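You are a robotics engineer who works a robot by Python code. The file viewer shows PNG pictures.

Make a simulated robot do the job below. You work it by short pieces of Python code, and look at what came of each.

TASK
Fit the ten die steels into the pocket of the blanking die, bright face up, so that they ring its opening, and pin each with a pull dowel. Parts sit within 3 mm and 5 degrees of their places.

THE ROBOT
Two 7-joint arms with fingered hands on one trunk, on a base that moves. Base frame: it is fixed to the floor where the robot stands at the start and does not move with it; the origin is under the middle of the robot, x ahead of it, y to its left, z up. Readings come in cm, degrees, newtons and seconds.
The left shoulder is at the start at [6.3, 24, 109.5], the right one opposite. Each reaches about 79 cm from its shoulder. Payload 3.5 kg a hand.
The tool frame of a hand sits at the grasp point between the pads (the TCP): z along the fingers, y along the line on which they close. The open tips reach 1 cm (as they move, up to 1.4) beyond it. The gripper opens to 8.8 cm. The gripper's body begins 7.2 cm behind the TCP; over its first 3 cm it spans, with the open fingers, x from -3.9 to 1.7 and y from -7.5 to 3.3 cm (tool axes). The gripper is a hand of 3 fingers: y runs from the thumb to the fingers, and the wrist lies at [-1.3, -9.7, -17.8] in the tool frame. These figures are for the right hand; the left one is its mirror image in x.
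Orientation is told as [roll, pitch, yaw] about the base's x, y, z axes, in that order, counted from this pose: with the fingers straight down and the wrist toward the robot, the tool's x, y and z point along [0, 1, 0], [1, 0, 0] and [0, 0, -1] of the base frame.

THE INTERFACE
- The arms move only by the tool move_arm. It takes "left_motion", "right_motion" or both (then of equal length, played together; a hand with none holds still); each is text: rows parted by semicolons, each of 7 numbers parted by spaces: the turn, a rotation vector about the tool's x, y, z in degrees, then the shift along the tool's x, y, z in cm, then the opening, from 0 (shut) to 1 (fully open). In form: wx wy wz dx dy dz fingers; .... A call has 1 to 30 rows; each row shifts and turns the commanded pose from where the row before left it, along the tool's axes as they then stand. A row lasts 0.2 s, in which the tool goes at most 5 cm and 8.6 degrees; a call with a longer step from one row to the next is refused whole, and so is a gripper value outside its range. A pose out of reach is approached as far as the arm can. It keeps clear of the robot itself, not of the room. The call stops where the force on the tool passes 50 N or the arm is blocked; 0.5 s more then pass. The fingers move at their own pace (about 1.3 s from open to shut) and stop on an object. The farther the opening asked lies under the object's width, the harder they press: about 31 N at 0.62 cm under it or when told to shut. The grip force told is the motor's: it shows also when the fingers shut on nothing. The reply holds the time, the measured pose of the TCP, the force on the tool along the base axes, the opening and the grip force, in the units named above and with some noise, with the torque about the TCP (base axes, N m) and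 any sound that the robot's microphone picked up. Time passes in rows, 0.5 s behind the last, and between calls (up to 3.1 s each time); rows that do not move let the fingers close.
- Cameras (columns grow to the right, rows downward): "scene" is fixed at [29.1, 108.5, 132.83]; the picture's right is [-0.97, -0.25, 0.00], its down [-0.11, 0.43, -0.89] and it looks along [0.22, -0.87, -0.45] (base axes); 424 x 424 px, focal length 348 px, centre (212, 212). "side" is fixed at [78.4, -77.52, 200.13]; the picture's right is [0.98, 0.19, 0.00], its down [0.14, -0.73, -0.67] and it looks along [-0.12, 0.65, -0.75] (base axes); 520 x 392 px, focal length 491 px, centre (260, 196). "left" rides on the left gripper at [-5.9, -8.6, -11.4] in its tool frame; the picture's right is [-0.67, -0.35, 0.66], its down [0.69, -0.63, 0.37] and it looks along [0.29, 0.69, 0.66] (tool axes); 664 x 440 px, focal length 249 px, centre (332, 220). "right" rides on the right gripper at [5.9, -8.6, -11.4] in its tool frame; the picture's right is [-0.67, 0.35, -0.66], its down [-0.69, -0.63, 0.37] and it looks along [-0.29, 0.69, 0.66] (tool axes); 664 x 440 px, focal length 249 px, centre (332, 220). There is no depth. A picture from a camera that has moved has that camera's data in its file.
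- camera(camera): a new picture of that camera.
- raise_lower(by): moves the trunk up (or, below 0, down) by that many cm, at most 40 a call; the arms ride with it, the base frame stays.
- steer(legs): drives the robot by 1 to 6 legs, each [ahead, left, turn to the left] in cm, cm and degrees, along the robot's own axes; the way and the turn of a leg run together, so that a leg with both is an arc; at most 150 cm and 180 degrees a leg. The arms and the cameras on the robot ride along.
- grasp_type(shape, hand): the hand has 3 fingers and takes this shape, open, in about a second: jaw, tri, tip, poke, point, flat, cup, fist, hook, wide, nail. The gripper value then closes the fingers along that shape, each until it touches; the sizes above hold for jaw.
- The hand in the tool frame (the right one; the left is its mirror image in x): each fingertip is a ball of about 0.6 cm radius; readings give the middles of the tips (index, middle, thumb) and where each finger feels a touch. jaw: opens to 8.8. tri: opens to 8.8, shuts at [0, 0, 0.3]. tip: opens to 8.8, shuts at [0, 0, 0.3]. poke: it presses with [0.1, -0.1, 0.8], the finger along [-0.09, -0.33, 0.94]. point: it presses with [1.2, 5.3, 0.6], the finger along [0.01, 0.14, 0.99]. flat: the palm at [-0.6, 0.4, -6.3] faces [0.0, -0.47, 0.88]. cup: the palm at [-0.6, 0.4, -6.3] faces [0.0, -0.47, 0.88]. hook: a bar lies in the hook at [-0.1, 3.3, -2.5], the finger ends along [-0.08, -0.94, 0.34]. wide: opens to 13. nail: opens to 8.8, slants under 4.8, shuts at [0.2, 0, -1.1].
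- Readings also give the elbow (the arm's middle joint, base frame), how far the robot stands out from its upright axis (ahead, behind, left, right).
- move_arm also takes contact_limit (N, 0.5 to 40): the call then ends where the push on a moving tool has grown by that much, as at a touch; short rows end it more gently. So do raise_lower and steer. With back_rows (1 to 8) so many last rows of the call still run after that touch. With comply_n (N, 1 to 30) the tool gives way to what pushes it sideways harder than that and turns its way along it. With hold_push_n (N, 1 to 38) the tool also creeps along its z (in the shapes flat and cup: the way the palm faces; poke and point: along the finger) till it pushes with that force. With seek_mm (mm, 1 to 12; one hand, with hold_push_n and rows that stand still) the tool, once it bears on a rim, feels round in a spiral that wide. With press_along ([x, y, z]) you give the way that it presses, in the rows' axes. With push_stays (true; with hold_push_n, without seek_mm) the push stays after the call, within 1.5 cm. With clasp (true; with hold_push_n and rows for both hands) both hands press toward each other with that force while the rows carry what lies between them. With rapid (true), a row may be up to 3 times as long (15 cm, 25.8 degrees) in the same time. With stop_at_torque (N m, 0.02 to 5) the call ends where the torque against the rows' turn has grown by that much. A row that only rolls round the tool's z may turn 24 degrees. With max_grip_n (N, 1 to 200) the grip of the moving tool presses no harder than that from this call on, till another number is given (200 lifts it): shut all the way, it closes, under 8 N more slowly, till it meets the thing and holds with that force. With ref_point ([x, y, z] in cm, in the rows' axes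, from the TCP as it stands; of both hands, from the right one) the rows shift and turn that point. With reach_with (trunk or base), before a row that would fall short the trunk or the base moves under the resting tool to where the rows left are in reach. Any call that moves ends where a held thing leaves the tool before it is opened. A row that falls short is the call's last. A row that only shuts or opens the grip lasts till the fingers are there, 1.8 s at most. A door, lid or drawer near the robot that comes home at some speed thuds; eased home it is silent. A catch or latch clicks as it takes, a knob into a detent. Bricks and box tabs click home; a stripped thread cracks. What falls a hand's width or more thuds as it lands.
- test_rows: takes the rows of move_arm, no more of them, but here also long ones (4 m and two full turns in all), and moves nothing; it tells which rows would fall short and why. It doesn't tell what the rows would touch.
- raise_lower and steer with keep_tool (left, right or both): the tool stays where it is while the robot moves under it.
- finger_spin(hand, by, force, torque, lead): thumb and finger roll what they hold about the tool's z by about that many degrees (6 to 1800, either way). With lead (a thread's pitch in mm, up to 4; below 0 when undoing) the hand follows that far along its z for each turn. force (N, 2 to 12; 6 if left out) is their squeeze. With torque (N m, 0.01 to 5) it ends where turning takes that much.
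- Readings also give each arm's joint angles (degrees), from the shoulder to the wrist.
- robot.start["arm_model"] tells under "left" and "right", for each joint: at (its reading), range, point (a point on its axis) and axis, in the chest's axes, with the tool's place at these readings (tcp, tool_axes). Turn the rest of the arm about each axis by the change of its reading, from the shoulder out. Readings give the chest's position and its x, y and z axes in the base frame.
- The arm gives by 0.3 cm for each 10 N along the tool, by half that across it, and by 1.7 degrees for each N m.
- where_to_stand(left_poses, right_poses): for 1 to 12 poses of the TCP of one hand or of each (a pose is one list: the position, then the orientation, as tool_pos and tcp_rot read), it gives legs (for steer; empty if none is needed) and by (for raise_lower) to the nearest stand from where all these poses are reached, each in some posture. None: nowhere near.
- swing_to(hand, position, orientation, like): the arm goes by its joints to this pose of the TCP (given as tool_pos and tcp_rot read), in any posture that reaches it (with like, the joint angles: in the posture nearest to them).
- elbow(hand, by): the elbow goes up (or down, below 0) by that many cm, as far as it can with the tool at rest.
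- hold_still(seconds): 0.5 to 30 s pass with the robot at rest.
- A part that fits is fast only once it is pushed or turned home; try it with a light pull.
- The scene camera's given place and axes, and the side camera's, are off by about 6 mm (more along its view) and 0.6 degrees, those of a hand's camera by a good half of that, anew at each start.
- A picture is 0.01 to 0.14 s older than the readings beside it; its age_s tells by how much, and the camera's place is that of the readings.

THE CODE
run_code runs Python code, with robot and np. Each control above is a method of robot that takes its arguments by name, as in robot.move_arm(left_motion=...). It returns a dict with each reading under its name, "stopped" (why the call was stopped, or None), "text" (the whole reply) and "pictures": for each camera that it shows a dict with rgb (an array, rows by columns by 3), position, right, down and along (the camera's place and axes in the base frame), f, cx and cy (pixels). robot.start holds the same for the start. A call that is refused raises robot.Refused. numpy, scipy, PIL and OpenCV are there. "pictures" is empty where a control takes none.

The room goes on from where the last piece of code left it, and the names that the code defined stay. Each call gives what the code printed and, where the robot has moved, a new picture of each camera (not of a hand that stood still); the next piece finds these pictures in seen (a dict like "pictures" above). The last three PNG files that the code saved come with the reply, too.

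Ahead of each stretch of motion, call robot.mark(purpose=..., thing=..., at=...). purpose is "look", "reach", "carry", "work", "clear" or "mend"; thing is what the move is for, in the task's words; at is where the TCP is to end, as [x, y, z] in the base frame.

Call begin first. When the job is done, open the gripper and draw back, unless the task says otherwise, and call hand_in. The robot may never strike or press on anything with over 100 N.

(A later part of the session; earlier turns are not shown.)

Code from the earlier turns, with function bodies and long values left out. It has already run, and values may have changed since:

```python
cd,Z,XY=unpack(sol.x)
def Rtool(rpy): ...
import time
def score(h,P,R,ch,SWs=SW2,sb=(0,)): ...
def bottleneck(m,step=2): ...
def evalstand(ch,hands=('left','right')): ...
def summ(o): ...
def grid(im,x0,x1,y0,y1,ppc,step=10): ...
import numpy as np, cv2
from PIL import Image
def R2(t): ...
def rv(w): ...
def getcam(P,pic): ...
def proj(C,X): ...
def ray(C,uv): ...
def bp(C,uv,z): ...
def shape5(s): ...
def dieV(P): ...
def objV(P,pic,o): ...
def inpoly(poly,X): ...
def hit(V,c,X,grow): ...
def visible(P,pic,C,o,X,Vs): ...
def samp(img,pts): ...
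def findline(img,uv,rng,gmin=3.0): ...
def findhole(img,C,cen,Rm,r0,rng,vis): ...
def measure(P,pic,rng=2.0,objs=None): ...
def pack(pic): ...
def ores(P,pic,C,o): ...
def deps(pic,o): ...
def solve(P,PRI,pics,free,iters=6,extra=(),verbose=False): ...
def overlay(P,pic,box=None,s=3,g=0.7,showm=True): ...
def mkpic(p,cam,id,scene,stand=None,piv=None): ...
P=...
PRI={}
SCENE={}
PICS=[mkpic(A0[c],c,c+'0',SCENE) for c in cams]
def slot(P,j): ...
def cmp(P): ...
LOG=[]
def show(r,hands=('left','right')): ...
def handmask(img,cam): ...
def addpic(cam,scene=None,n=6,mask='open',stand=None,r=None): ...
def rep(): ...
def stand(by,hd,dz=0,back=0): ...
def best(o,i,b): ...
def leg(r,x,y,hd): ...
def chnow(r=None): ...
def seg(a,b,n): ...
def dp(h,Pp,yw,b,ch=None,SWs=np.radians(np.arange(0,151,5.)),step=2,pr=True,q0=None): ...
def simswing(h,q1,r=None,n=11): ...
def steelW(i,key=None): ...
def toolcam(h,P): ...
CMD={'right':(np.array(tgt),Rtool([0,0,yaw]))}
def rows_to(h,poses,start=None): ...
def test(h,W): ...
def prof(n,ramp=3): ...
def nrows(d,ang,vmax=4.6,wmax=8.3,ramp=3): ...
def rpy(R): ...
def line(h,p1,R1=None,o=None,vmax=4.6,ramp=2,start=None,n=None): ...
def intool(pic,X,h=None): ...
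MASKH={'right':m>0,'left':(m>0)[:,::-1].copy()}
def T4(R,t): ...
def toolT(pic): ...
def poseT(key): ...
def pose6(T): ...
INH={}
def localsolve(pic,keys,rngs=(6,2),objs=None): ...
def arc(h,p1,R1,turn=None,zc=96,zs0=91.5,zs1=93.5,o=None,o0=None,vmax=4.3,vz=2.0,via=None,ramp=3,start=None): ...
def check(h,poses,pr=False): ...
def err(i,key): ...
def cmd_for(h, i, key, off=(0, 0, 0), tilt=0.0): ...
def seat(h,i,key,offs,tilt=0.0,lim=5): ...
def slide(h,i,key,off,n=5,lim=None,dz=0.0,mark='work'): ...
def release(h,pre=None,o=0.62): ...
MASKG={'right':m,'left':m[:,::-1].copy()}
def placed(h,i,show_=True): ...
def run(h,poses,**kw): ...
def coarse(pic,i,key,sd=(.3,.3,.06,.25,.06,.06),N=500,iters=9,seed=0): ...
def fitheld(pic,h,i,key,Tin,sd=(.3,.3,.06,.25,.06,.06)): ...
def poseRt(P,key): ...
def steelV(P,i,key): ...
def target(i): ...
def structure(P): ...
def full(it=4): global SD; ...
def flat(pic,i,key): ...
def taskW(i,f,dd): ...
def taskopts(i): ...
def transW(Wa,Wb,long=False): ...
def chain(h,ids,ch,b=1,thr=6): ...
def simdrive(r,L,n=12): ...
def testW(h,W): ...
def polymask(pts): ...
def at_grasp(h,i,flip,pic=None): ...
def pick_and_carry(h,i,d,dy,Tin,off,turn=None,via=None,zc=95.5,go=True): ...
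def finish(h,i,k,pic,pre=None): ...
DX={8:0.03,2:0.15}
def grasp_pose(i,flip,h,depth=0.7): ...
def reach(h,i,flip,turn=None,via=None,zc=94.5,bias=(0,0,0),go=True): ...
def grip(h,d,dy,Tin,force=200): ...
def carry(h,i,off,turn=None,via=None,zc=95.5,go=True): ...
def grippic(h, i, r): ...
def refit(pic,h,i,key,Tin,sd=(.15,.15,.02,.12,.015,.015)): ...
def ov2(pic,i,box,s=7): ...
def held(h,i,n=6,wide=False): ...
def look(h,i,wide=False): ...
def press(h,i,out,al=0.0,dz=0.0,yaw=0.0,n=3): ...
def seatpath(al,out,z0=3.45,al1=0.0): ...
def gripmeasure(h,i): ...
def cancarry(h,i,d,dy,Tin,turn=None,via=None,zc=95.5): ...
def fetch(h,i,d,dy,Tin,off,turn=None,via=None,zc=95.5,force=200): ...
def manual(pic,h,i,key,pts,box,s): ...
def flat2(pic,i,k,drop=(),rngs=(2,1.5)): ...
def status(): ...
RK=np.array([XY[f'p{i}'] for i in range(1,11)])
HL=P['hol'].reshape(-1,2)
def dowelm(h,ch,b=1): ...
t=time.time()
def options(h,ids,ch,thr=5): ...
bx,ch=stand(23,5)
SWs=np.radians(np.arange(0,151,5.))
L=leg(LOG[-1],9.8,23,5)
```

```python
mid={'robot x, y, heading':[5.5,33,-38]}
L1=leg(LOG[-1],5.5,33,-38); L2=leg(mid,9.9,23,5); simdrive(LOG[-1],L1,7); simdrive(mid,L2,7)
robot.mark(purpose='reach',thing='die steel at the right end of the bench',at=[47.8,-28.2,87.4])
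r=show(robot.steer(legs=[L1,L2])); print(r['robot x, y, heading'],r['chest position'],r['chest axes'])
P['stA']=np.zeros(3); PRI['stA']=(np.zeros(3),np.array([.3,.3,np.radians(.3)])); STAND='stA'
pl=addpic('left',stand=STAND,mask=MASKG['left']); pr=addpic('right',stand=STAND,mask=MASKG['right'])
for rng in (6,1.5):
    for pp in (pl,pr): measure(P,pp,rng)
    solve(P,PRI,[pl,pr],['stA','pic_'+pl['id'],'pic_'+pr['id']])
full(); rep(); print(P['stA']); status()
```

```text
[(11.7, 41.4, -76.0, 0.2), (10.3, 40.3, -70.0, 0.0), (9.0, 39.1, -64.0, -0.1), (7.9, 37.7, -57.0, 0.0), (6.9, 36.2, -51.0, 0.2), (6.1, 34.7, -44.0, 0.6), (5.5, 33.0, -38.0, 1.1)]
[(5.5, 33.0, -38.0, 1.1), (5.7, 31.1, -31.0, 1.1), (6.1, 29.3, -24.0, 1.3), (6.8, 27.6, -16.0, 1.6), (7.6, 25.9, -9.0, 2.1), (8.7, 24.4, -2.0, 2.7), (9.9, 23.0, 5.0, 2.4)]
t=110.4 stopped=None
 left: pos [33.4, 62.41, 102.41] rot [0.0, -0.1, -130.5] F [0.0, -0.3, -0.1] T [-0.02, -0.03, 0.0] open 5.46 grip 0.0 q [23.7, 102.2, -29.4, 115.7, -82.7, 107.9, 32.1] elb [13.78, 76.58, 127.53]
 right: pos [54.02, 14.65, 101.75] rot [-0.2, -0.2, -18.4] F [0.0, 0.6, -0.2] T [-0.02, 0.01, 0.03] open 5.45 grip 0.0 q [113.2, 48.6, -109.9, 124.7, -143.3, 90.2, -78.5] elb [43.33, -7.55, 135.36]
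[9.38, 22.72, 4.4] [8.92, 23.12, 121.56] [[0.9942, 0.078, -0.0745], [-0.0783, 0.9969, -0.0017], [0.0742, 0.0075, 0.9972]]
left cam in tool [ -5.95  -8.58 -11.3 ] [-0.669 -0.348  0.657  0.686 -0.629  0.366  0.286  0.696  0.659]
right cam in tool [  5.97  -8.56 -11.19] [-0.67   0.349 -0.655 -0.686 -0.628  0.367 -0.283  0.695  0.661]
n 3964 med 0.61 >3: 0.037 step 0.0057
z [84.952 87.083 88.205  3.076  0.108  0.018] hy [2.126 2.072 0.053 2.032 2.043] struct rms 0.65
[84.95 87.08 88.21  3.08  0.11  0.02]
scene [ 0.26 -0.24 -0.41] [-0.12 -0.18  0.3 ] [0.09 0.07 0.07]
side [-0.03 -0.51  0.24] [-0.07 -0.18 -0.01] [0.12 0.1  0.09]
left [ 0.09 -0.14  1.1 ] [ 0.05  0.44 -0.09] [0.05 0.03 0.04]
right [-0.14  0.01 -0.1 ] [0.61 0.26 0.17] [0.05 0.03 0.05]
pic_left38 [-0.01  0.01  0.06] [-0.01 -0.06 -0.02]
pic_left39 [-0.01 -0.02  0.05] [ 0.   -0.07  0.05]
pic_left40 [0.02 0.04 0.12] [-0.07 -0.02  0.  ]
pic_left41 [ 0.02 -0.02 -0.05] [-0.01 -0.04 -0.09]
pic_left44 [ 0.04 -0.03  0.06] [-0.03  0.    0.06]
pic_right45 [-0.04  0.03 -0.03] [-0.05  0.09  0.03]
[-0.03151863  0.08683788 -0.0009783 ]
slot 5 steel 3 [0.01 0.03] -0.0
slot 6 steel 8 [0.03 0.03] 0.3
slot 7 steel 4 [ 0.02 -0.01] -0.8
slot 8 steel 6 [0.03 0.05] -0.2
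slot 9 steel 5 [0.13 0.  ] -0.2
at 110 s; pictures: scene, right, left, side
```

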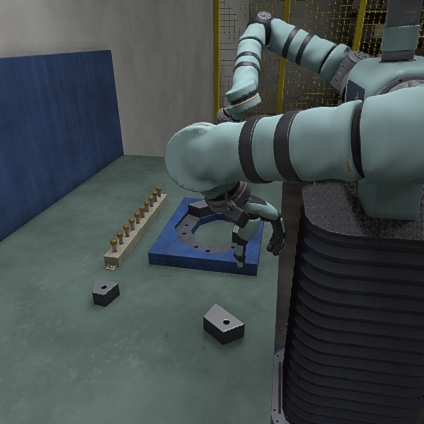

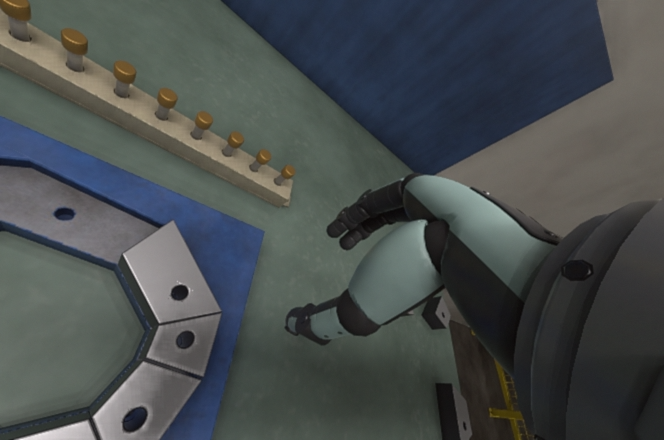

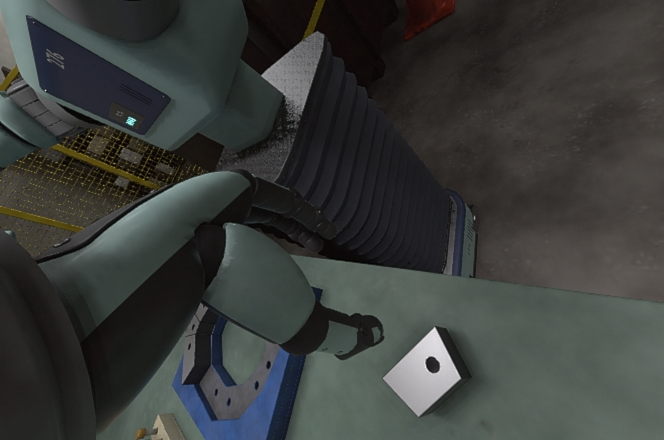

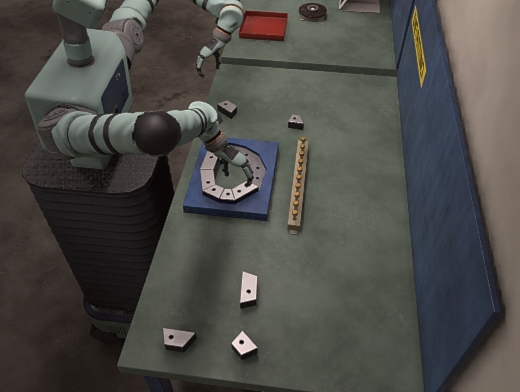

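```python
o=chain('right',(9,7),chnow()); print([a[:3] for a in o]); W=o[0][3]; Qs,ms,sw=dp('right',W[:,:3],W[:,3],1)
simswing('right',Qs[1])
```

```text
[(11, 264, [(9, 92, 46), 50, (7, -172, 168)]), (9, 344, [(9, -88, 46), -130, (7, -172, 168)])]
[ 48. -28.  87.] 92 sw 90 m 48 [ 15.  76. -23.  63. -93. 103.  36.] elb [ 24. -29. 114.] (45, 150)
[ 48. -28.  96.] 92 sw 90 m 55 [ 12.  84. -15.  70. -92. 109.  40.] elb [ 22. -30. 118.] (45, 140)
[ 47. -17.  96.] 100 sw 90 m 50 [ 10.  85. -15.  94. -88.  97.  58.] elb [ 22. -30. 118.] (45, 130)
[46. -6. 96.] 107 sw 90 m 35 [ 26.  82. -32. 109. -87.  86.  74.] elb [ 26. -29. 118.] (40, 130)
[45.  5. 96.] 115 sw 90 m 27 [ 49.  74. -55. 117. -89.  77.  90.] elb [ 33. -25. 118.] (35, 140)
[45. 16. 96.] 123 sw 90 m 30 [ 66.  57. -70. 114. -91.  71. 102.] elb [ 41. -18. 117.] (35, 150)
[44. 27. 96.] 130 sw 90 m 42 [ 76.  37. -76. 102. -91.  70. 104.] elb [ 45.  -7. 117.] (35, 150)
[43. 39. 96.] 138 sw 90 m 39 [ 84.  16. -78.  80. -88.  74.  96.] elb [ 46.   5. 117.] (30, 150)
[43. 39. 90.] 138 sw 90 m 36 [ 79.  13. -82.  75. -88.  70.  93.] elb [ 45.   6. 114.] (30, 150)
[43. 39. 95.] 138 sw 90 m 38 [ 83.  15. -78.  80. -88.  74.  96.] elb [ 46.   5. 117.] (30, 150)
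[47. 29. 95.] 148 sw 90 m 52 [ 79.  29. -77.  85. -89.  87.  74.] elb [ 46.  -2. 117.] (40, 150)
[51. 19. 95.] 158 sw 90 m 60 [ 76.  39. -74.  83. -95. 104.  49.] elb [ 45.  -8. 117.] (50, 150)
[55.  9. 95.] 168 sw 95 m 45 [  76.   47.  -77.   77. -102.  119.   20.] elb [ 44. -11. 119.] (65, 150)
[58. -1. 95.] 178 sw 100 m 30 [  77.   51.  -81.   65. -115.  134.  -13.] elb [ 44. -13. 120.] (80, 150)
[ 62. -11.  95.] 188 sw 110 m 23 [  81.   49.  -91.   44. -126.  141.  -50.] elb [ 44. -12. 121.] (95, 150)
[ 62. -11.  87.] -172 sw 105 m 11 [  72.   38.  -85.   26. -131.  135.  -53.] elb [ 45.  -8. 115.] (85, 150)
[ 62. -11.  96.] -172 sw 110 m 22 [  81.   49.  -92.   44. -126.  142.  -50.] elb [ 44. -12. 121.] (95, 150)
[62. -7. 96.] -156 sw 110 m 25 [  83.   49.  -93.   56. -128.  139.  -51.] elb [ 44. -12. 122.] (95, 150)
[61. -4. 96.] -141 sw 110 m 28 [  85.   48.  -93.   66. -131.  136.  -53.] elb [ 45. -11. 123.] (95, 150)
[61. -0. 96.] -126 sw 110 m 29 [  87.   46.  -94.   74. -135.  134.  -56.] elb [ 45. -10. 123.] (100, 150)
[60.  3. 96.] -111 sw 115 m 32 [  92.   43. -100.   80. -132.  127.  -57.] elb [ 46.  -8. 125.] (100, 150)
[60.  7. 96.] -95 sw 115 m 28 [  93.   40. -100.   86. -136.  124.  -61.] elb [ 46.  -6. 125.] (105, 150)
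[59. 10. 96.] -80 sw 120 m 30 [  98.   37. -105.   91. -134.  116.  -62.] elb [ 46.  -4. 127.] (105, 150)
[59. 14. 96.] -65 sw 120 m 26 [  99.   34. -104.   94. -138.  112.  -66.] elb [ 46.  -2. 127.] (105, 150)
[58. 17. 96.] -49 sw 120 m 22 [ 100.   32. -104.   98. -142.  107.  -71.] elb [ 47.  -1. 127.] (80, 150)
[58. 21. 96.] -34 sw 125 m 24 [ 105.   29. -108.  100. -140.   96.  -73.] elb [ 46.   1. 129.] (65, 150)
[57. 25. 96.] -19 sw 125 m 21 [ 105.   27. -107.  100. -143.   89.  -79.] elb [ 46.   2. 129.] (45, 150)
[57. 28. 96.] -4 sw 125 m 20 [ 106.   25. -107.  100. -144.   80.  -85.] elb [ 46.   3. 129.] (40, 150)
[57. 28. 90.] -4 sw 130 m 18 [ 103.   19. -115.   95. -146.   73.  -77.] elb [ 46.   6. 126.] (25, 150)
0.0 tcp [ 54.  15. 102.] wr [ 44.  17. 120.] elb [ 43.  -7. 135.] z [ 0. -0. -1.]
0.1 tcp [ 55.  15. 101.] wr [ 47.  16. 119.] elb [ 44. -10. 131.] z [-0.03  0.24 -0.97]
0.2 tcp [56. 14. 99.] wr [ 51.  13. 119.] elb [ 43. -13. 128.] z [ 0.02  0.43 -0.9 ]
0.3 tcp [58. 11. 98.] wr [ 54.   9. 118.] elb [ 42. -16. 124.] z [ 0.14  0.53 -0.84]
0.4 tcp [59.  6. 97.] wr [ 57.   4. 117.] elb [ 40. -19. 121.] z [ 0.28  0.53 -0.8 ]
0.5 tcp [59.  1. 95.] wr [ 59.  -2. 115.] elb [ 38. -21. 119.] z [ 0.39  0.45 -0.81]
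0.6 tcp [58. -5. 94.] wr [ 59.  -9. 113.] elb [ 35. -24. 117.] z [ 0.43  0.31 -0.85]
0.7 tcp [ 57. -11.  93.] wr [ 58. -17. 112.] elb [ 31. -26. 116.] z [ 0.4   0.17 -0.9 ]
0.8 tcp [ 54. -17.  93.] wr [ 56. -24. 112.] elb [ 28. -27. 116.] z [ 0.29  0.05 -0.96]
0.9 tcp [ 51. -23.  94.] wr [ 53. -31. 112.] elb [ 25. -29. 117.] z [ 0.15 -0.01 -0.99]
1.0 tcp [ 48. -28.  95.] wr [ 50. -38. 113.] elb [ 22. -30. 118.] z [-0. -0. -1.]
at 110 s; pictures: none, as the robot has not moved
```

```python
pg,Rg=grasp_pose(9,0,'right'); tgt=[round(pg[0],2),round(pg[1],2),96.0]; yaw=round(rpy(Rg)[2],1)
robot.mark(purpose='reach',thing='die steel',at=pg.tolist())
r=show(robot.swing_to(hand='right',position=tgt,orientation=[0,0,yaw],like=[12,84,-15,70,-92,109,40]),('right',))
CMD['right']=(np.array(tgt),Rtool([0,0,yaw]))
testW('right',W)
pr=addpic('right',stand=STAND,mask=MASKG['right']); localsolve(pr,[],(6,2)); solve(P,PRI,[p_ for p_ in PICS if p_['scene'].get(9)=='T9'],['pic_'+pr['id'],'T9'],iters=3)
pg,Rg=grasp_pose(9,0,'right'); Tt=toolT(pr); p1=CMD['right'][0]+pg-Tt[:3,3]; print(pg,p1,rpy(Tt[:3,:3]))
r=run('right',line('right',p1,Rg,0.72,vmax=1.9))
pic,d,dy,Tin=at_grasp('right',9,0)
```

```text
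t=113.8 stopped=None
 right: pos [47.74, -28.09, 96.11] rot [0.1, -0.1, 91.7] F [0.3, 0.2, 0.3] T [0.02, 0.02, -0.02] open 5.45 grip 0.0 q [10.5, 86.6, -15.5, 72.2, -88.5, 107.7, 40.5] elb [22.06, -30.45, 119.21]
every row is in reach
right cam in tool [  5.85  -8.47 -11.25] [-0.671  0.352 -0.653 -0.686 -0.629  0.366 -0.281  0.694  0.663]
[ 47.74460971 -28.05019937  87.3281575 ] [ 47.81926549 -28.02317469  87.3469404 ] [ 0.19432337 -0.21621816 91.85714116]
t=115.4 stopped=None
 right: pos [47.83, -28.02, 87.43] rot [0.2, -0.1, 91.9] F [0.2, -0.1, 0.2] T [0.03, -0.01, 0.0] open 6.24 grip 0.0 q [14.3, 76.6, -22.3, 64.1, -92.7, 102.7, 36.5] elb [23.1, -28.89, 113.81]
 {"right joints allow a turn about the tool's z of": [110.0, -270.0]}
right cam in tool [  5.81  -8.5  -11.19] [-0.669  0.348 -0.657 -0.686 -0.629  0.365 -0.286  0.695  0.66 ]
grasp error [-0.11 -0.04  0.03] yaw 0.21 pic [-0.01 -0.16  0.05] n 7 [ 0.8  0.8  0.5  0.6 -0.3 -0.4  0.9  0.7  0.2  0.2  0.6  0.6 -1.1 -1.6]
at 115 s; pictures: scene, right, side, a.png
```

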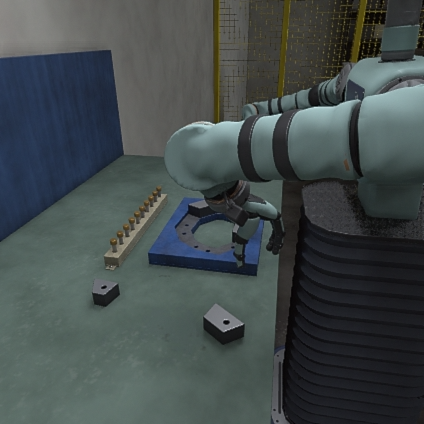

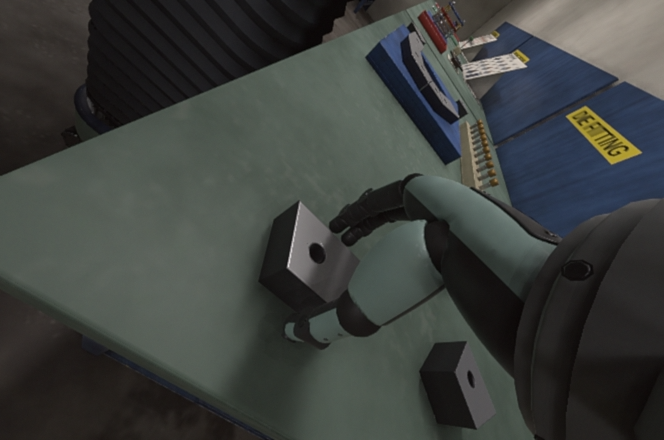

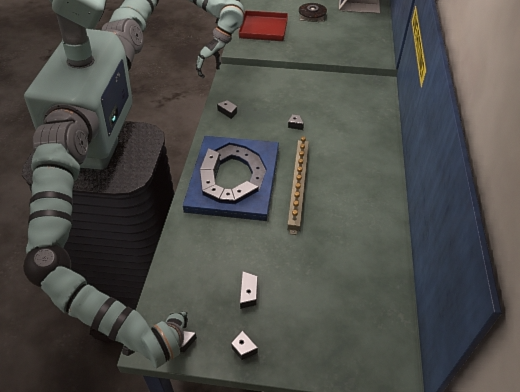

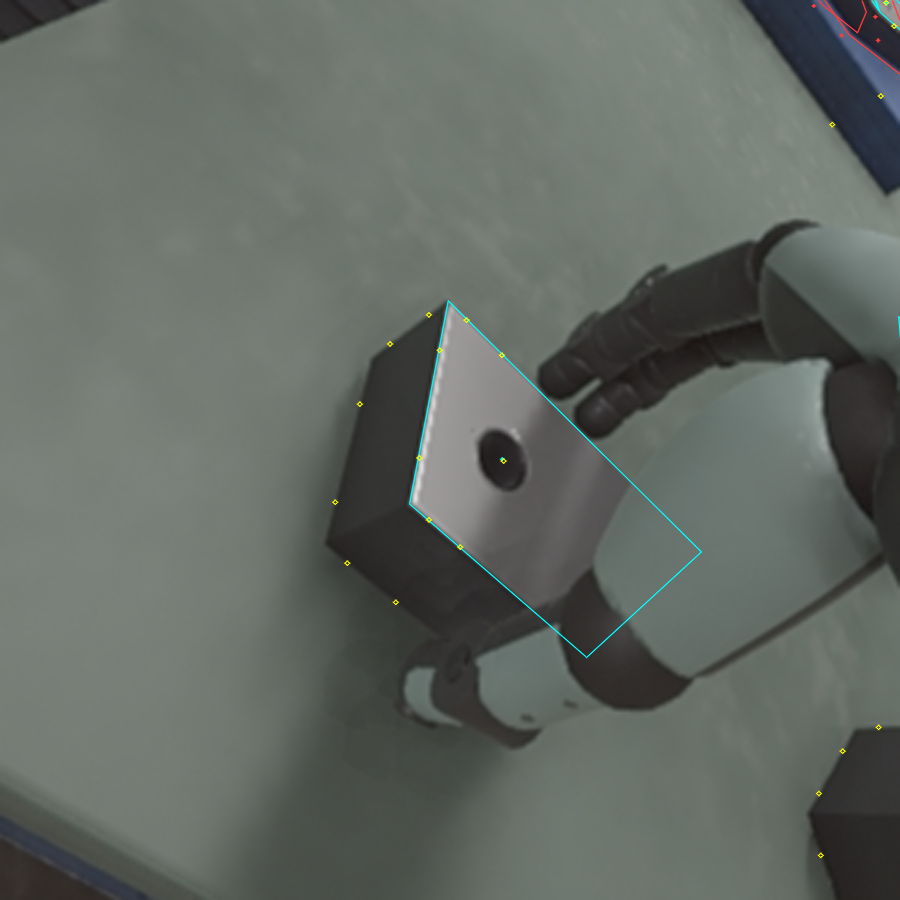

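```python
DX.update({9:0.09,7:0.09,1:0.08,10:0.09})
pic,d,dy,Tin=at_grasp('right',9,0,pic)
r=fetch('right',9,d,dy,Tin,(0.7,-1.2,3.7),zc=95.5)
if r: pic,key,E=look('right',9,True)
```

```text
grasp error [-0.05 -0.04  0.03] yaw 0.21 pic [-0.01 -0.16  0.05] n 7 [ 0.8  0.8  0.5  0.6 -0.3 -0.4  0.9  0.7  0.2  0.2  0.6  0.6 -1.2 -1.6]
21 rows: every row is in reach
t=117.6 stopped=None
 right: pos [47.86, -27.99, 87.57] rot [0.2, -0.1, 92.4] F [-1.1, 0.1, -0.5] T [-0.04, 0.02, 0.03] open 3.17 grip 31.7 q [14.6, 76.8, -22.7, 64.1, -92.9, 103.0, 36.0] elb [23.42, -28.91, 114.04]
 {'right_touch': [[0.3, 2.13, 0.31], [-1.03, 2.14, 0.34], [0.01, -2.04, 0.23]], "right joints allow a turn about the tool's z of": [90.0, -270.0]}
right cam in tool [  6.    -8.5  -11.34] [-0.671  0.35  -0.654 -0.685 -0.63   0.365 -0.284  0.693  0.663]
gripped in hand [ 1.17  0.14 -0.64] yaw -178.2 [-0.1  0.1  0.4  0.9 -0.9 -0.4  0.1  0.8 -0.7  0.1  0.7  0.8 -0.8 -1.1]
20 rows: every row is in reach
t=122.8 stopped=None
 right: pos [44.23, 37.84, 93.28] rot [0.1, -0.1, 140.1] F [0.9, 0.2, -6.5] T [0.0, 0.02, 0.02] open 2.83 grip 31.1 q [67.4, 8.9, -57.8, 76.5, -118.4, 97.8, 85.9] elb [43.13, 5.15, 108.95]
 {'right_touch': [[0.69, 1.91, 0.33], [-0.86, 2.09, 0.33], [-0.51, -2.06, 0.15]], "right joints allow a turn about the tool's z of": [60.0, -70.0]}
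right cam in tool [  5.83  -8.56 -11.37] [-0.669  0.348 -0.657 -0.685 -0.632  0.364 -0.289  0.693  0.661]
score 12.4 in hand [ 0.95 -0.1  -0.49] was [ 1.17  0.14 -0.54] tilt [-0.8  1.3] yaw 172.2 pic [ 0.01 -0.16 -0.03] 18 [(0, 1), (2, 3), (6, 7), (3, 0), (7, 4), (0, 4), (8, 8)] [ 0.3  0.4  0.1 -0.  -0.4  0.6  0.4 -0.1  0.4  0.1  0.6  0.5 -0.1 -0.8]
err hole(top) along,out,up [ 0.86 -1.35  3.45] yaw 9.51 tilt [0.9 1.3] bottom corners [[0.51, -1.89], [0.39, -0.53], [1.1, -0.84], [1.16, -1.58]] [90.66 90.5  90.62 90.71]
cmd [44.42 37.87 93.42] [  0.     0.   139.98] vis tool [44.31 37.87 93.23] [  0.11   0.01 139.86]
at 123 s; pictures: scene, right, side, a.png
```

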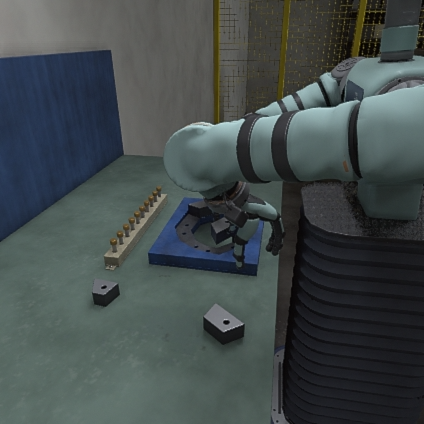

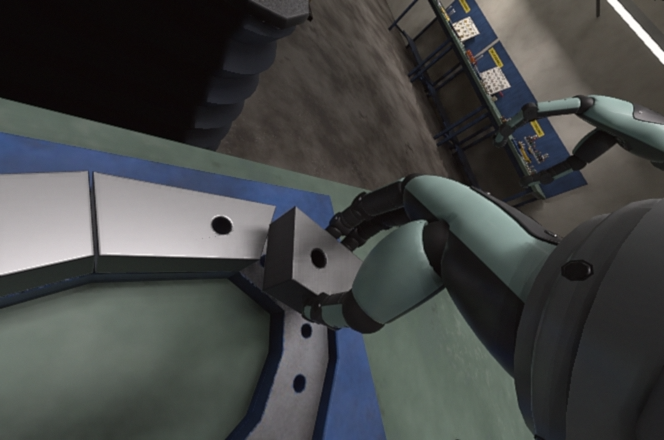

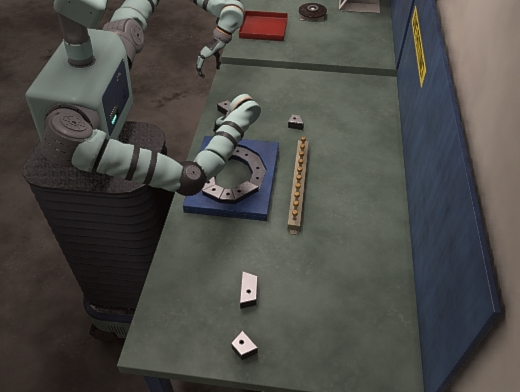

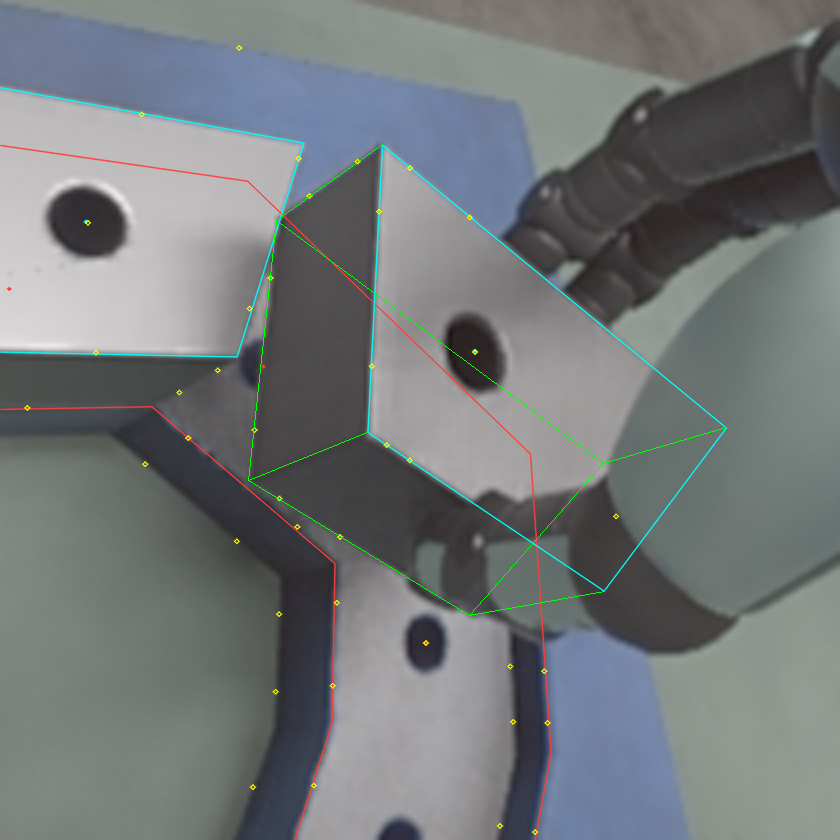

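```python
p1,R1=cmd_for('right',9,key,(0.7,-1.2,3.5))
robot.mark(purpose='carry',thing='die steel',at=p1.tolist())
r=run('right',line('right',p1,R1,n=4),max_grip_n=22)
pic,key,E=look('right',9,True)
```

```text
t=124.1 stopped=None
 right: pos [44.35, 37.83, 93.47] rot [0.0, 0.1, 130.5] F [-1.3, 0.3, -6.5] T [0.01, 0.01, -0.02] open 3.03 grip 22.0 q [64.2, 10.4, -55.7, 81.9, -122.5, 94.2, 98.0] elb [42.41, 3.84, 107.68]
 {'right_touch': [[0.63, 2.08, 0.23], [-1.05, 2.0, 0.31], [0.08, -2.07, 0.26]], "right joints allow a turn about the tool's z of": [50.0, -80.0]}
right cam in tool [  5.88  -8.52 -11.46] [-0.67   0.348 -0.656 -0.685 -0.63   0.366 -0.286  0.694  0.661]
score 12.2 in hand [ 1.23  0.04 -0.5 ] was [ 0.95 -0.1  -0.49] tilt [-2.8  1.2] yaw -179.9 pic [ 0.03 -0.23 -0.07] 17 [(0, 1), (2, 3), (6, 7), (3, 0), (7, 4), (0, 4), (8, 8)] [-0.2  0.5  0.   0.3 -0.7  0.4 -0.2  0.5  0.2  0.7  0.7  0.4  0.4 -0.6]
err hole(top) along,out,up [ 0.55 -1.12  3.69] yaw -7.84 tilt [3.1 0.9] bottom corners [[0.68, -0.83], [0.59, -1.95], [0.06, -1.61], [0.11, -1.0]] [90.98 90.55 90.76 90.99]
cmd [44.32 37.78 93.47] [  0.     0.   130.45] vis tool [44.36 37.77 93.45] [  0.17   0.06 130.44]
at 124 s; pictures: scene, right, side, a.png
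```

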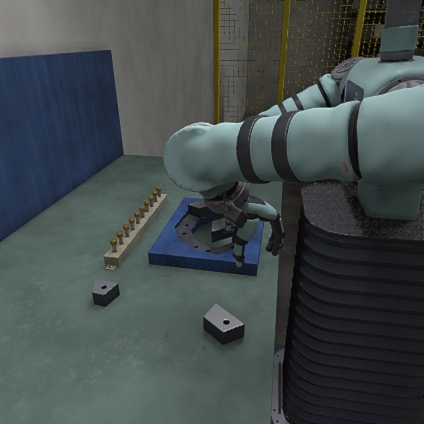

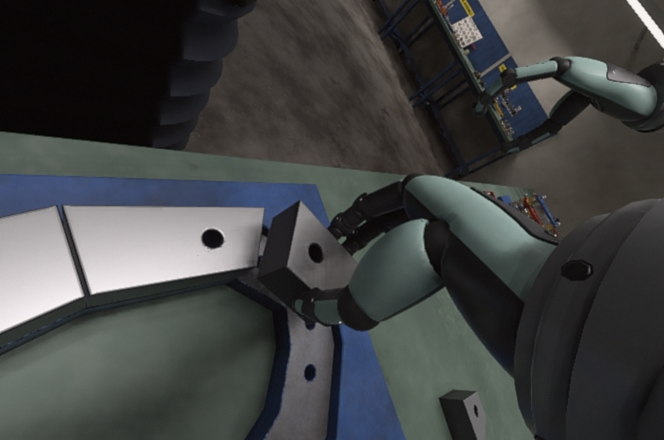

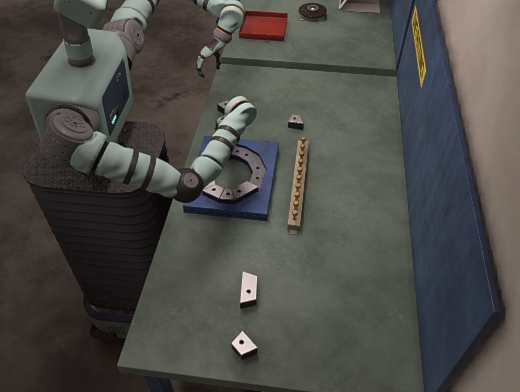

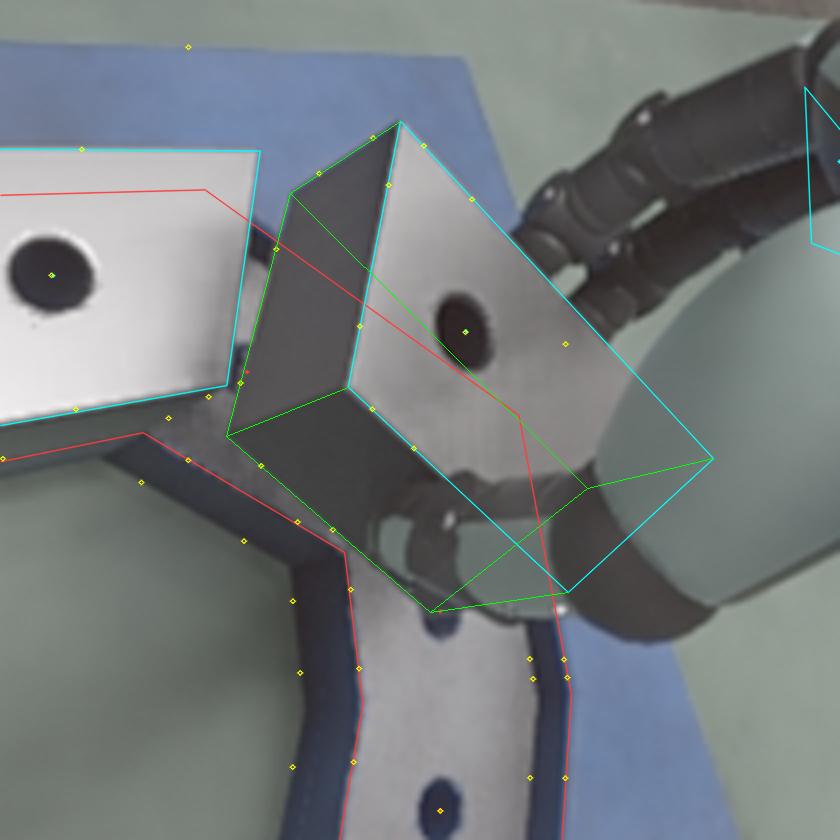

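```python
pa,Ra=cmd_for('right',9,key,(0.75,-1.25,3.55),0.7)
poses=line('right',pa,Ra,n=2)+[(*cmd_for('right',9,key,(0.75,-1.25,z),0.7),0.0) for z in (3.2,2.75,2.25,1.75,1.25,0.85,0.55,0.45)]
robot.mark(purpose='carry',thing='die steel',at=poses[-1][0].tolist())
r=run('right',poses,contact_limit=6)
pic,key,E=look('right',9,True)
```

```text
t=126.4 stopped=None
 right: pos [44.42, 38.04, 90.28] rot [-1.9, -1.2, 138.3] F [-0.2, -0.1, -6.6] T [-0.04, 0.0, -0.03] open 3.06 grip 22.5 q [62.6, 8.0, -57.4, 75.2, -120.8, 94.0, 84.6] elb [41.63, 4.94, 106.67]
 {'right_touch': [[0.62, 1.98, 0.32], [-1.04, 1.97, 0.38], [0.03, -2.12, 0.2]], "right joints allow a turn about the tool's z of": [60.0, -70.0]}
right cam in tool [  5.73  -8.54 -11.25] [-0.67   0.349 -0.655 -0.686 -0.629  0.366 -0.284  0.694  0.661]
score 11.5 in hand [ 1.26 -0.04 -0.61] was [ 1.23  0.04 -0.5 ] tilt [-2.4  2. ] yaw -179.9 pic [-0.05 -0.18 -0.01] 15 [(0, 1), (2, 3), (6, 7), (3, 0), (7, 4), (0, 4), (8, 8)] [-0.4  0.2  0.2  0.1 -0.7 -0.1 -0.1  0.6  1.3  0.2  0.5  0.4  1.3 -0.2]
err hole(top) along,out,up [ 0.79 -1.22  0.41] yaw -0.07 tilt [0.6 0.8] bottom corners [[0.76, -1.26], [0.76, -1.27], [0.76, -1.26], [0.76, -1.26]] [87.6  87.52 87.6  87.65]
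cmd [44.45 38.01 90.27] [ -2.08  -0.89 138.28] vis tool [44.44 38.11 90.12] [ -1.85  -1.21 138.21]
at 126 s; pictures: scene, right, side, a.png
```

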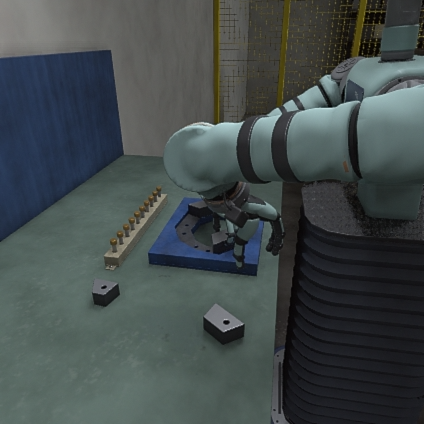

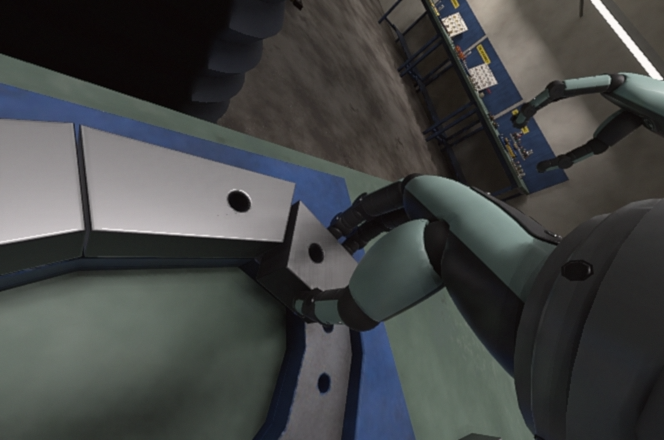

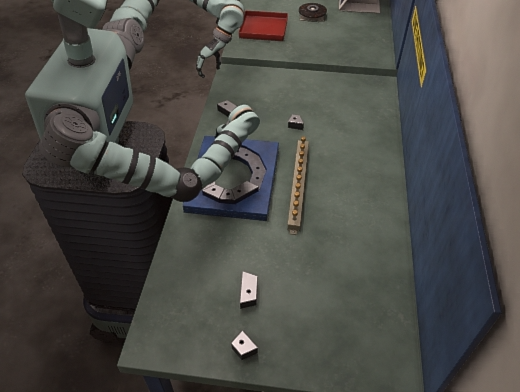

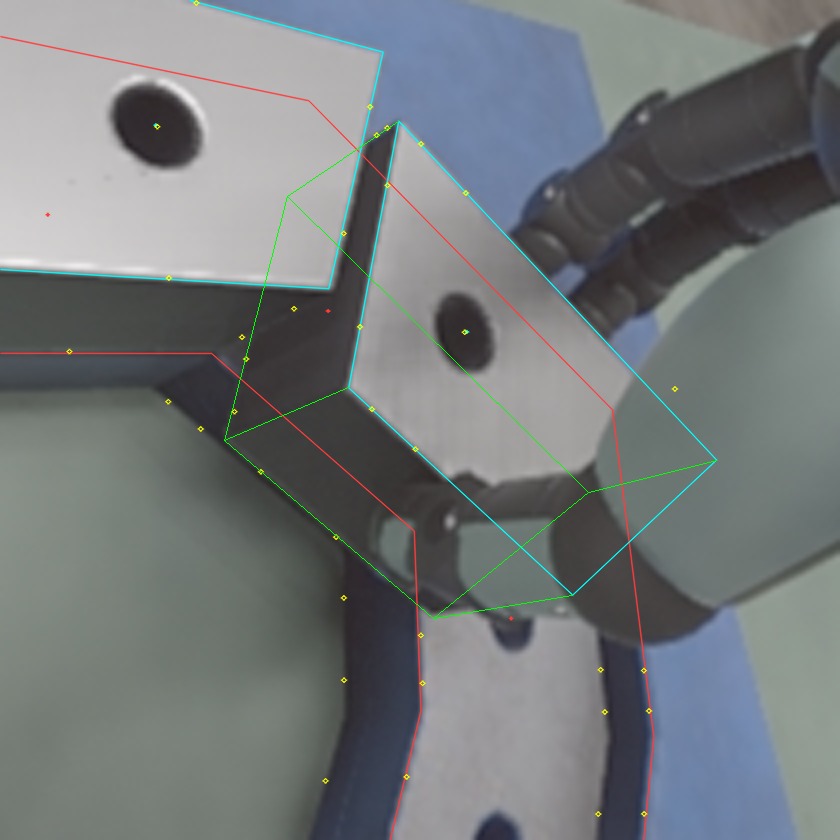

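```python
r=seat('right',9,key,[(.6,-.98,.37),(.37,-.6,.32),(.16,-.26,.27),(.02,-.02,.22),(-.14,.14,.17),(-.28,.2,.1),(-.3,.22,-.03),(-.28,.22,-.16)],lim=16)
print('force along,out,up',np.round(np.array(r['right_ft_force'])@target(9)[:3,:3],1))
def recheck(pic,ids):
    # measure already placed neighbours anew from this picture alone
    for i in ids:
        k=f"F{i}_{pic['id']}"; P[k]=P[SCENE[i]].copy(); old=pic['scene'][i]; pic['scene'][i]=k
        for rng in (3,1.5): measure(P,pic,rng,[i]); solve(P,PRI,[pic],[k],iters=4)
        E=np.linalg.inv(target(i))@poseT(k); mv=np.linalg.norm(P[k][:2]-P[old][:2])
        print('steel',i,'now',np.round(E[:2,3],2),round(np.degrees(np.arctan2(E[1,0],E[0,0])),1),'moved',round(mv,2),'n',sum(m[1]==i for m in pic['M']))
        if mv>0.05: SCENE[i]=k
        else: pic['scene'][i]=old
def settle(h,i,nb=()):
    sc=dict(SCENE); k=f'F{i}_{len(PICS)}'; sc[i]=k; P[k]=pose6(target(i))[:3]
    pic=addpic(h,scene=sc,stand=STAND,mask=MASKH[h]); localsolve(pic,[],(5,2),['die']+[o for o in sc if o!=i and o not in nb])
    P[k]=pose6(toolT(pic)@INH[h])[:3]; print('by hand pose',np.round((np.linalg.inv(target(i))@toolT(pic)@INH[h])[:3,3],2)); P[k]=pose6(target(i))[:3]
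    flat2(pic,i,k,(),(3,2,1.5)); recheck(pic,nb)
    Image.fromarray(ov2(pic,i,(180,150,410,380) if h=='right' else (254,150,484,380),4)).save('a.png'); return pic,k
pic,k=settle('right',9,[5])
```

```text
t=128.3 stopped=None
 right: pos [42.8, 38.23, 89.97] rot [-2.2, -1.1, 138.3] F [1.7, 0.0, -1.1] T [-0.04, -0.03, 0.0] open 3.03 grip 22.2 q [61.0, 8.1, -58.3, 78.6, -122.1, 92.9, 87.7] elb [41.59, 4.51, 105.91]
 {'right_touch': [[0.43, 1.98, 0.4], [-0.97, 1.94, 0.34], [-0.12, -2.14, 0.35]], "right joints allow a turn about the tool's z of": [60.0, -80.0]}
force along,out,up [ 1.1 -1.3 -1.1]
right cam in tool [  5.85  -8.45 -11.22] [-0.672  0.347 -0.655 -0.684 -0.63   0.368 -0.285  0.695  0.66 ]
by hand pose [-0.19  0.08  0.09]
flat: along,out [-0.05  0.07] yaw -0.25 [(0, 1), (2, 3), (6, 7), (8, 8)] [ 0.2  0.6  1.6  1.2 -0.7 -2.  -0.1  0.1]
steel 5 now [0.09 0.04] -0.2 moved 0.06 n 6
at 128 s; pictures: scene, right, side, a.png
```

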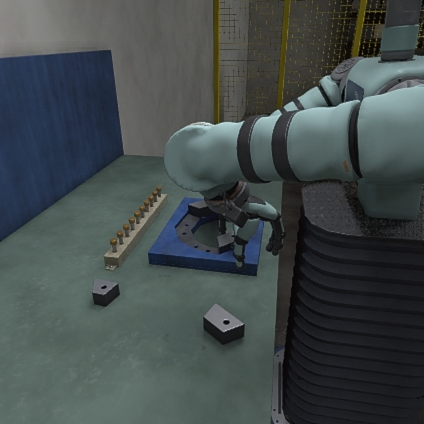

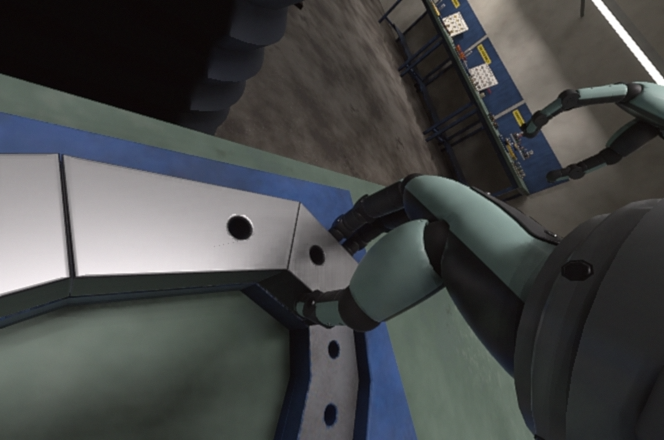

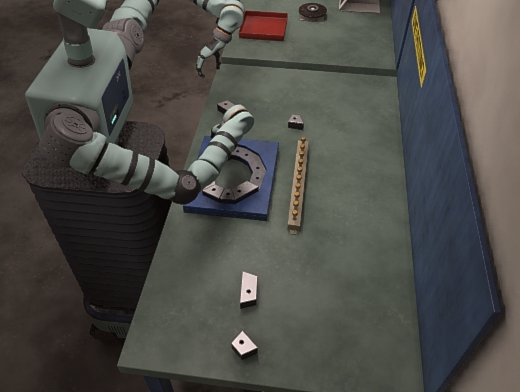

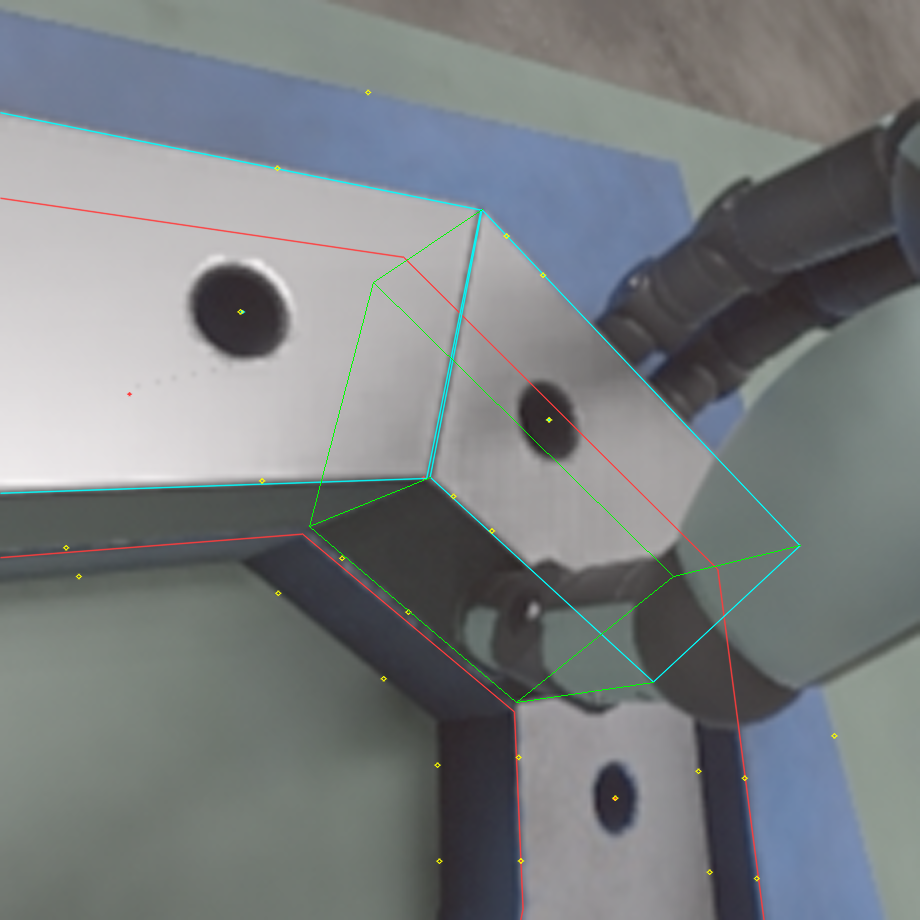

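```python
def finish(h,i,k,pic,pre=None):
    r=release(h,pre); SCENE[i]=k
    pic=addpic(h,stand=STAND,mask=MASKG[h]); localsolve(pic,[],(6,2),['die']+[o for o in SCENE if o!=i]); recheck(pic,[i])
finish('right',9,k,pic)
r=reach('right',7,0,turn=50)
if r: pic,d,dy,Tin=at_grasp('right',7,0)
```

```text
t=130.3 stopped=None
 right: pos [42.87, 38.08, 90.04] rot [-2.0, -1.2, 138.3] F [0.2, -0.9, -0.4] T [0.0, 0.02, 0.0] open 5.49 grip 0.1 q [61.2, 8.1, -58.2, 78.4, -122.0, 93.0, 87.5] elb [41.59, 4.51, 105.91]
 {'left_mean force': [-0.15, -0.17, -0.01], 'right_mean force': [-0.32, 0.4, -1.31], "right joints allow a turn about the tool's z of": [60.0, -80.0]}
right cam in tool [  5.69  -8.47 -11.23] [-0.67   0.35  -0.654 -0.686 -0.63   0.364 -0.285  0.693  0.662]
steel 9 now [-0.04  0.07] -1.1 moved 0.01 n 4
18 rows: every row is in reach
t=134.4 stopped=None
 right: pos [62.51, -11.08, 87.35] rot [0.0, -0.2, -171.7] F [0.0, -0.2, -0.9] T [0.04, -0.01, -0.02] open 6.4 grip 0.0 q [76.2, 38.6, -100.7, 28.1, -112.4, 129.2, -49.5] elb [44.95, -8.29, 115.88]
 {"right joints allow a turn about the tool's z of": [10.0, -310.0]}
right cam in tool [  5.78  -8.57 -11.36] [-0.669  0.35  -0.656 -0.686 -0.629  0.365 -0.285  0.694  0.661]
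grasp error [-0.25  0.05 -0.02] yaw 0.03 pic [ 0.15 -0.15  0.04] n 7 [ 1.3  1.8  0.6  0.9  0.7 -0.4  1.8  0.5  0.1 -0.2  1.2  1.1  0.1 -0.1]
at 134 s; pictures: scene, right, side, a.png
```

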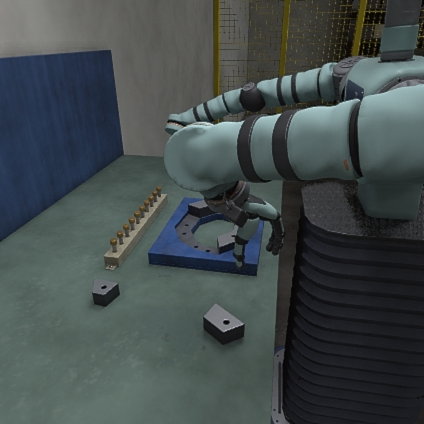

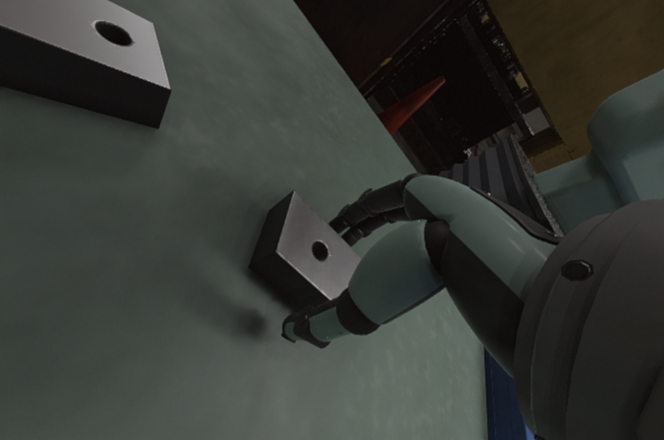

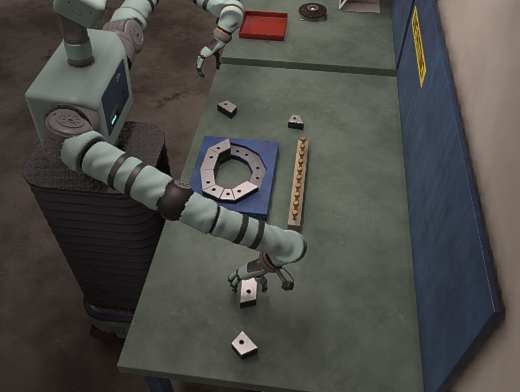

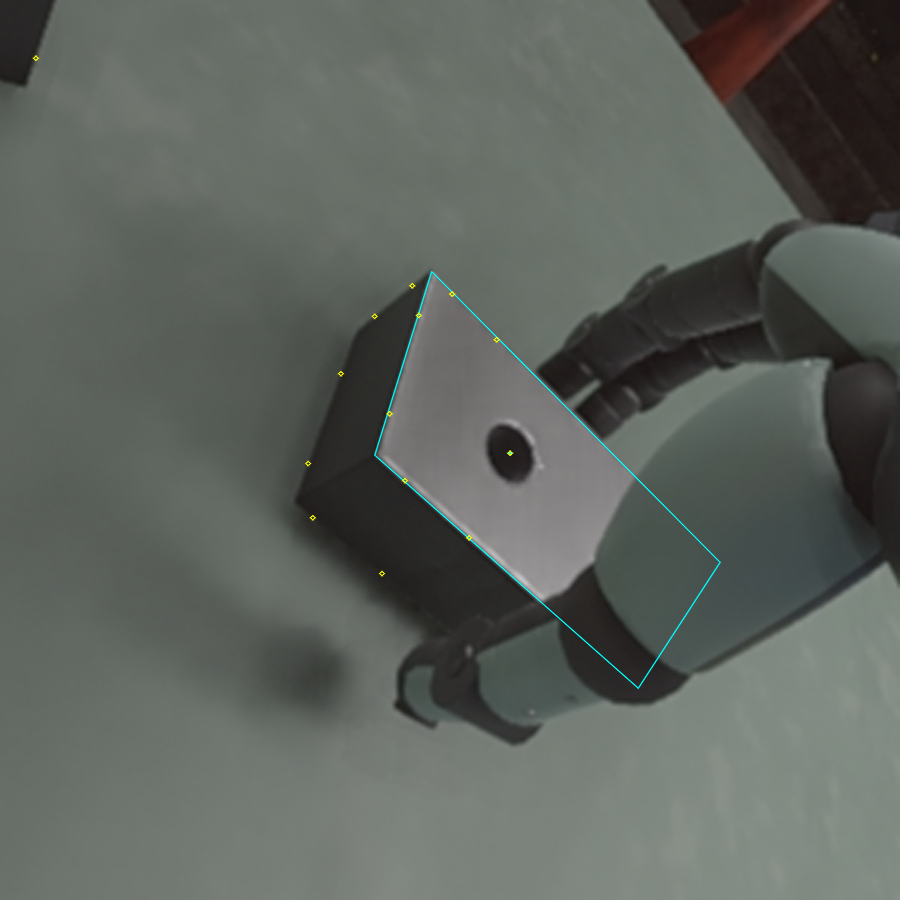

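```python
r=fetch('right',7,d,dy,Tin,(-0.4,-0.55,3.7),turn=168,force=23)
if r: pic,key,E=look('right',7,True)
```

```text
26 rows: every row is in reach
t=136.9 stopped=None
 right: pos [62.02, -10.98, 87.37] rot [0.1, -0.2, -171.7] F [-2.4, -0.1, 0.2] T [0.0, -0.01, 0.01] open 3.12 grip 23.2 q [76.1, 40.5, -99.8, 32.2, -112.2, 128.0, -46.6] elb [44.89, -8.98, 116.44]
 {'right_touch': [[0.61, 1.67, 0.28], [-0.97, 1.67, 0.33], [-0.04, -2.48, 0.13]], "right joints allow a turn about the tool's z of": [40.0, -350.0]}
right cam in tool [  5.74  -8.7  -11.4 ] [-0.67   0.349 -0.655 -0.685 -0.63   0.365 -0.285  0.694  0.661]
gripped in hand [ 1.3  -0.31 -0.7 ] yaw 179.8 [ 1.5  1.   1.1  1.1  0.   0.2  2.2  0.3  0.2 -0.7  1.9  1.8 -1.  -1.  -0.1  0.2]
24 rows: every row is in reach
t=142.1 stopped=None
 right: pos [56.43, 28.61, 93.21] rot [0.2, 0.3, -3.8] F [-0.2, 0.1, -8.6] T [-0.02, -0.06, -0.01] open 2.85 grip 23.2 q [100.0, 24.0, -104.1, 99.2, -149.8, 84.6, -86.6] elb [46.52, 2.99, 126.07]
 {'right_touch': [[0.45, 1.63, 0.3], [-0.93, 1.52, 0.27], [0.18, -2.64, 0.24]], "right joints allow a turn about the tool's z of": [120.0, -70.0]}
right cam in tool [  5.85  -8.56 -11.36] [-0.671  0.349 -0.655 -0.685 -0.63   0.366 -0.284  0.694  0.661]
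score 14.1 in hand [ 1.31 -0.39 -0.63] was [ 1.3  -0.31 -0.6 ] tilt [-2.4  0.2] yaw -177.3 pic [ 0.04 -0.05 -0.02] 19 [(0, 1), (1, 2), (2, 3), (6, 7), (3, 0), (7, 4), (0, 4), (2, 6), (8, 8)] [ 0.5  0.8  0.1 -0.1  0.1  0.4  0.8  0.9  0.4  0.4  0.1  0.1  1.   0.8 -1.2 -0.2  1.2 -0.4]
err hole(top) along,out,up [-0.5  -0.59  3.52] yaw -2.6 tilt [2.7 0.5] bottom corners [[-0.55, -0.47], [-0.57, -0.9], [-0.75, -0.83], [-0.74, -0.52]] [90.85 90.41 90.52 90.84]
cmd [56.4  28.49 93.37] [ 0.    0.   -3.82] vis tool [56.44 28.58 93.15] [ 0.3   0.36 -3.55]
at 142 s; pictures: scene, right, side, a.png
```

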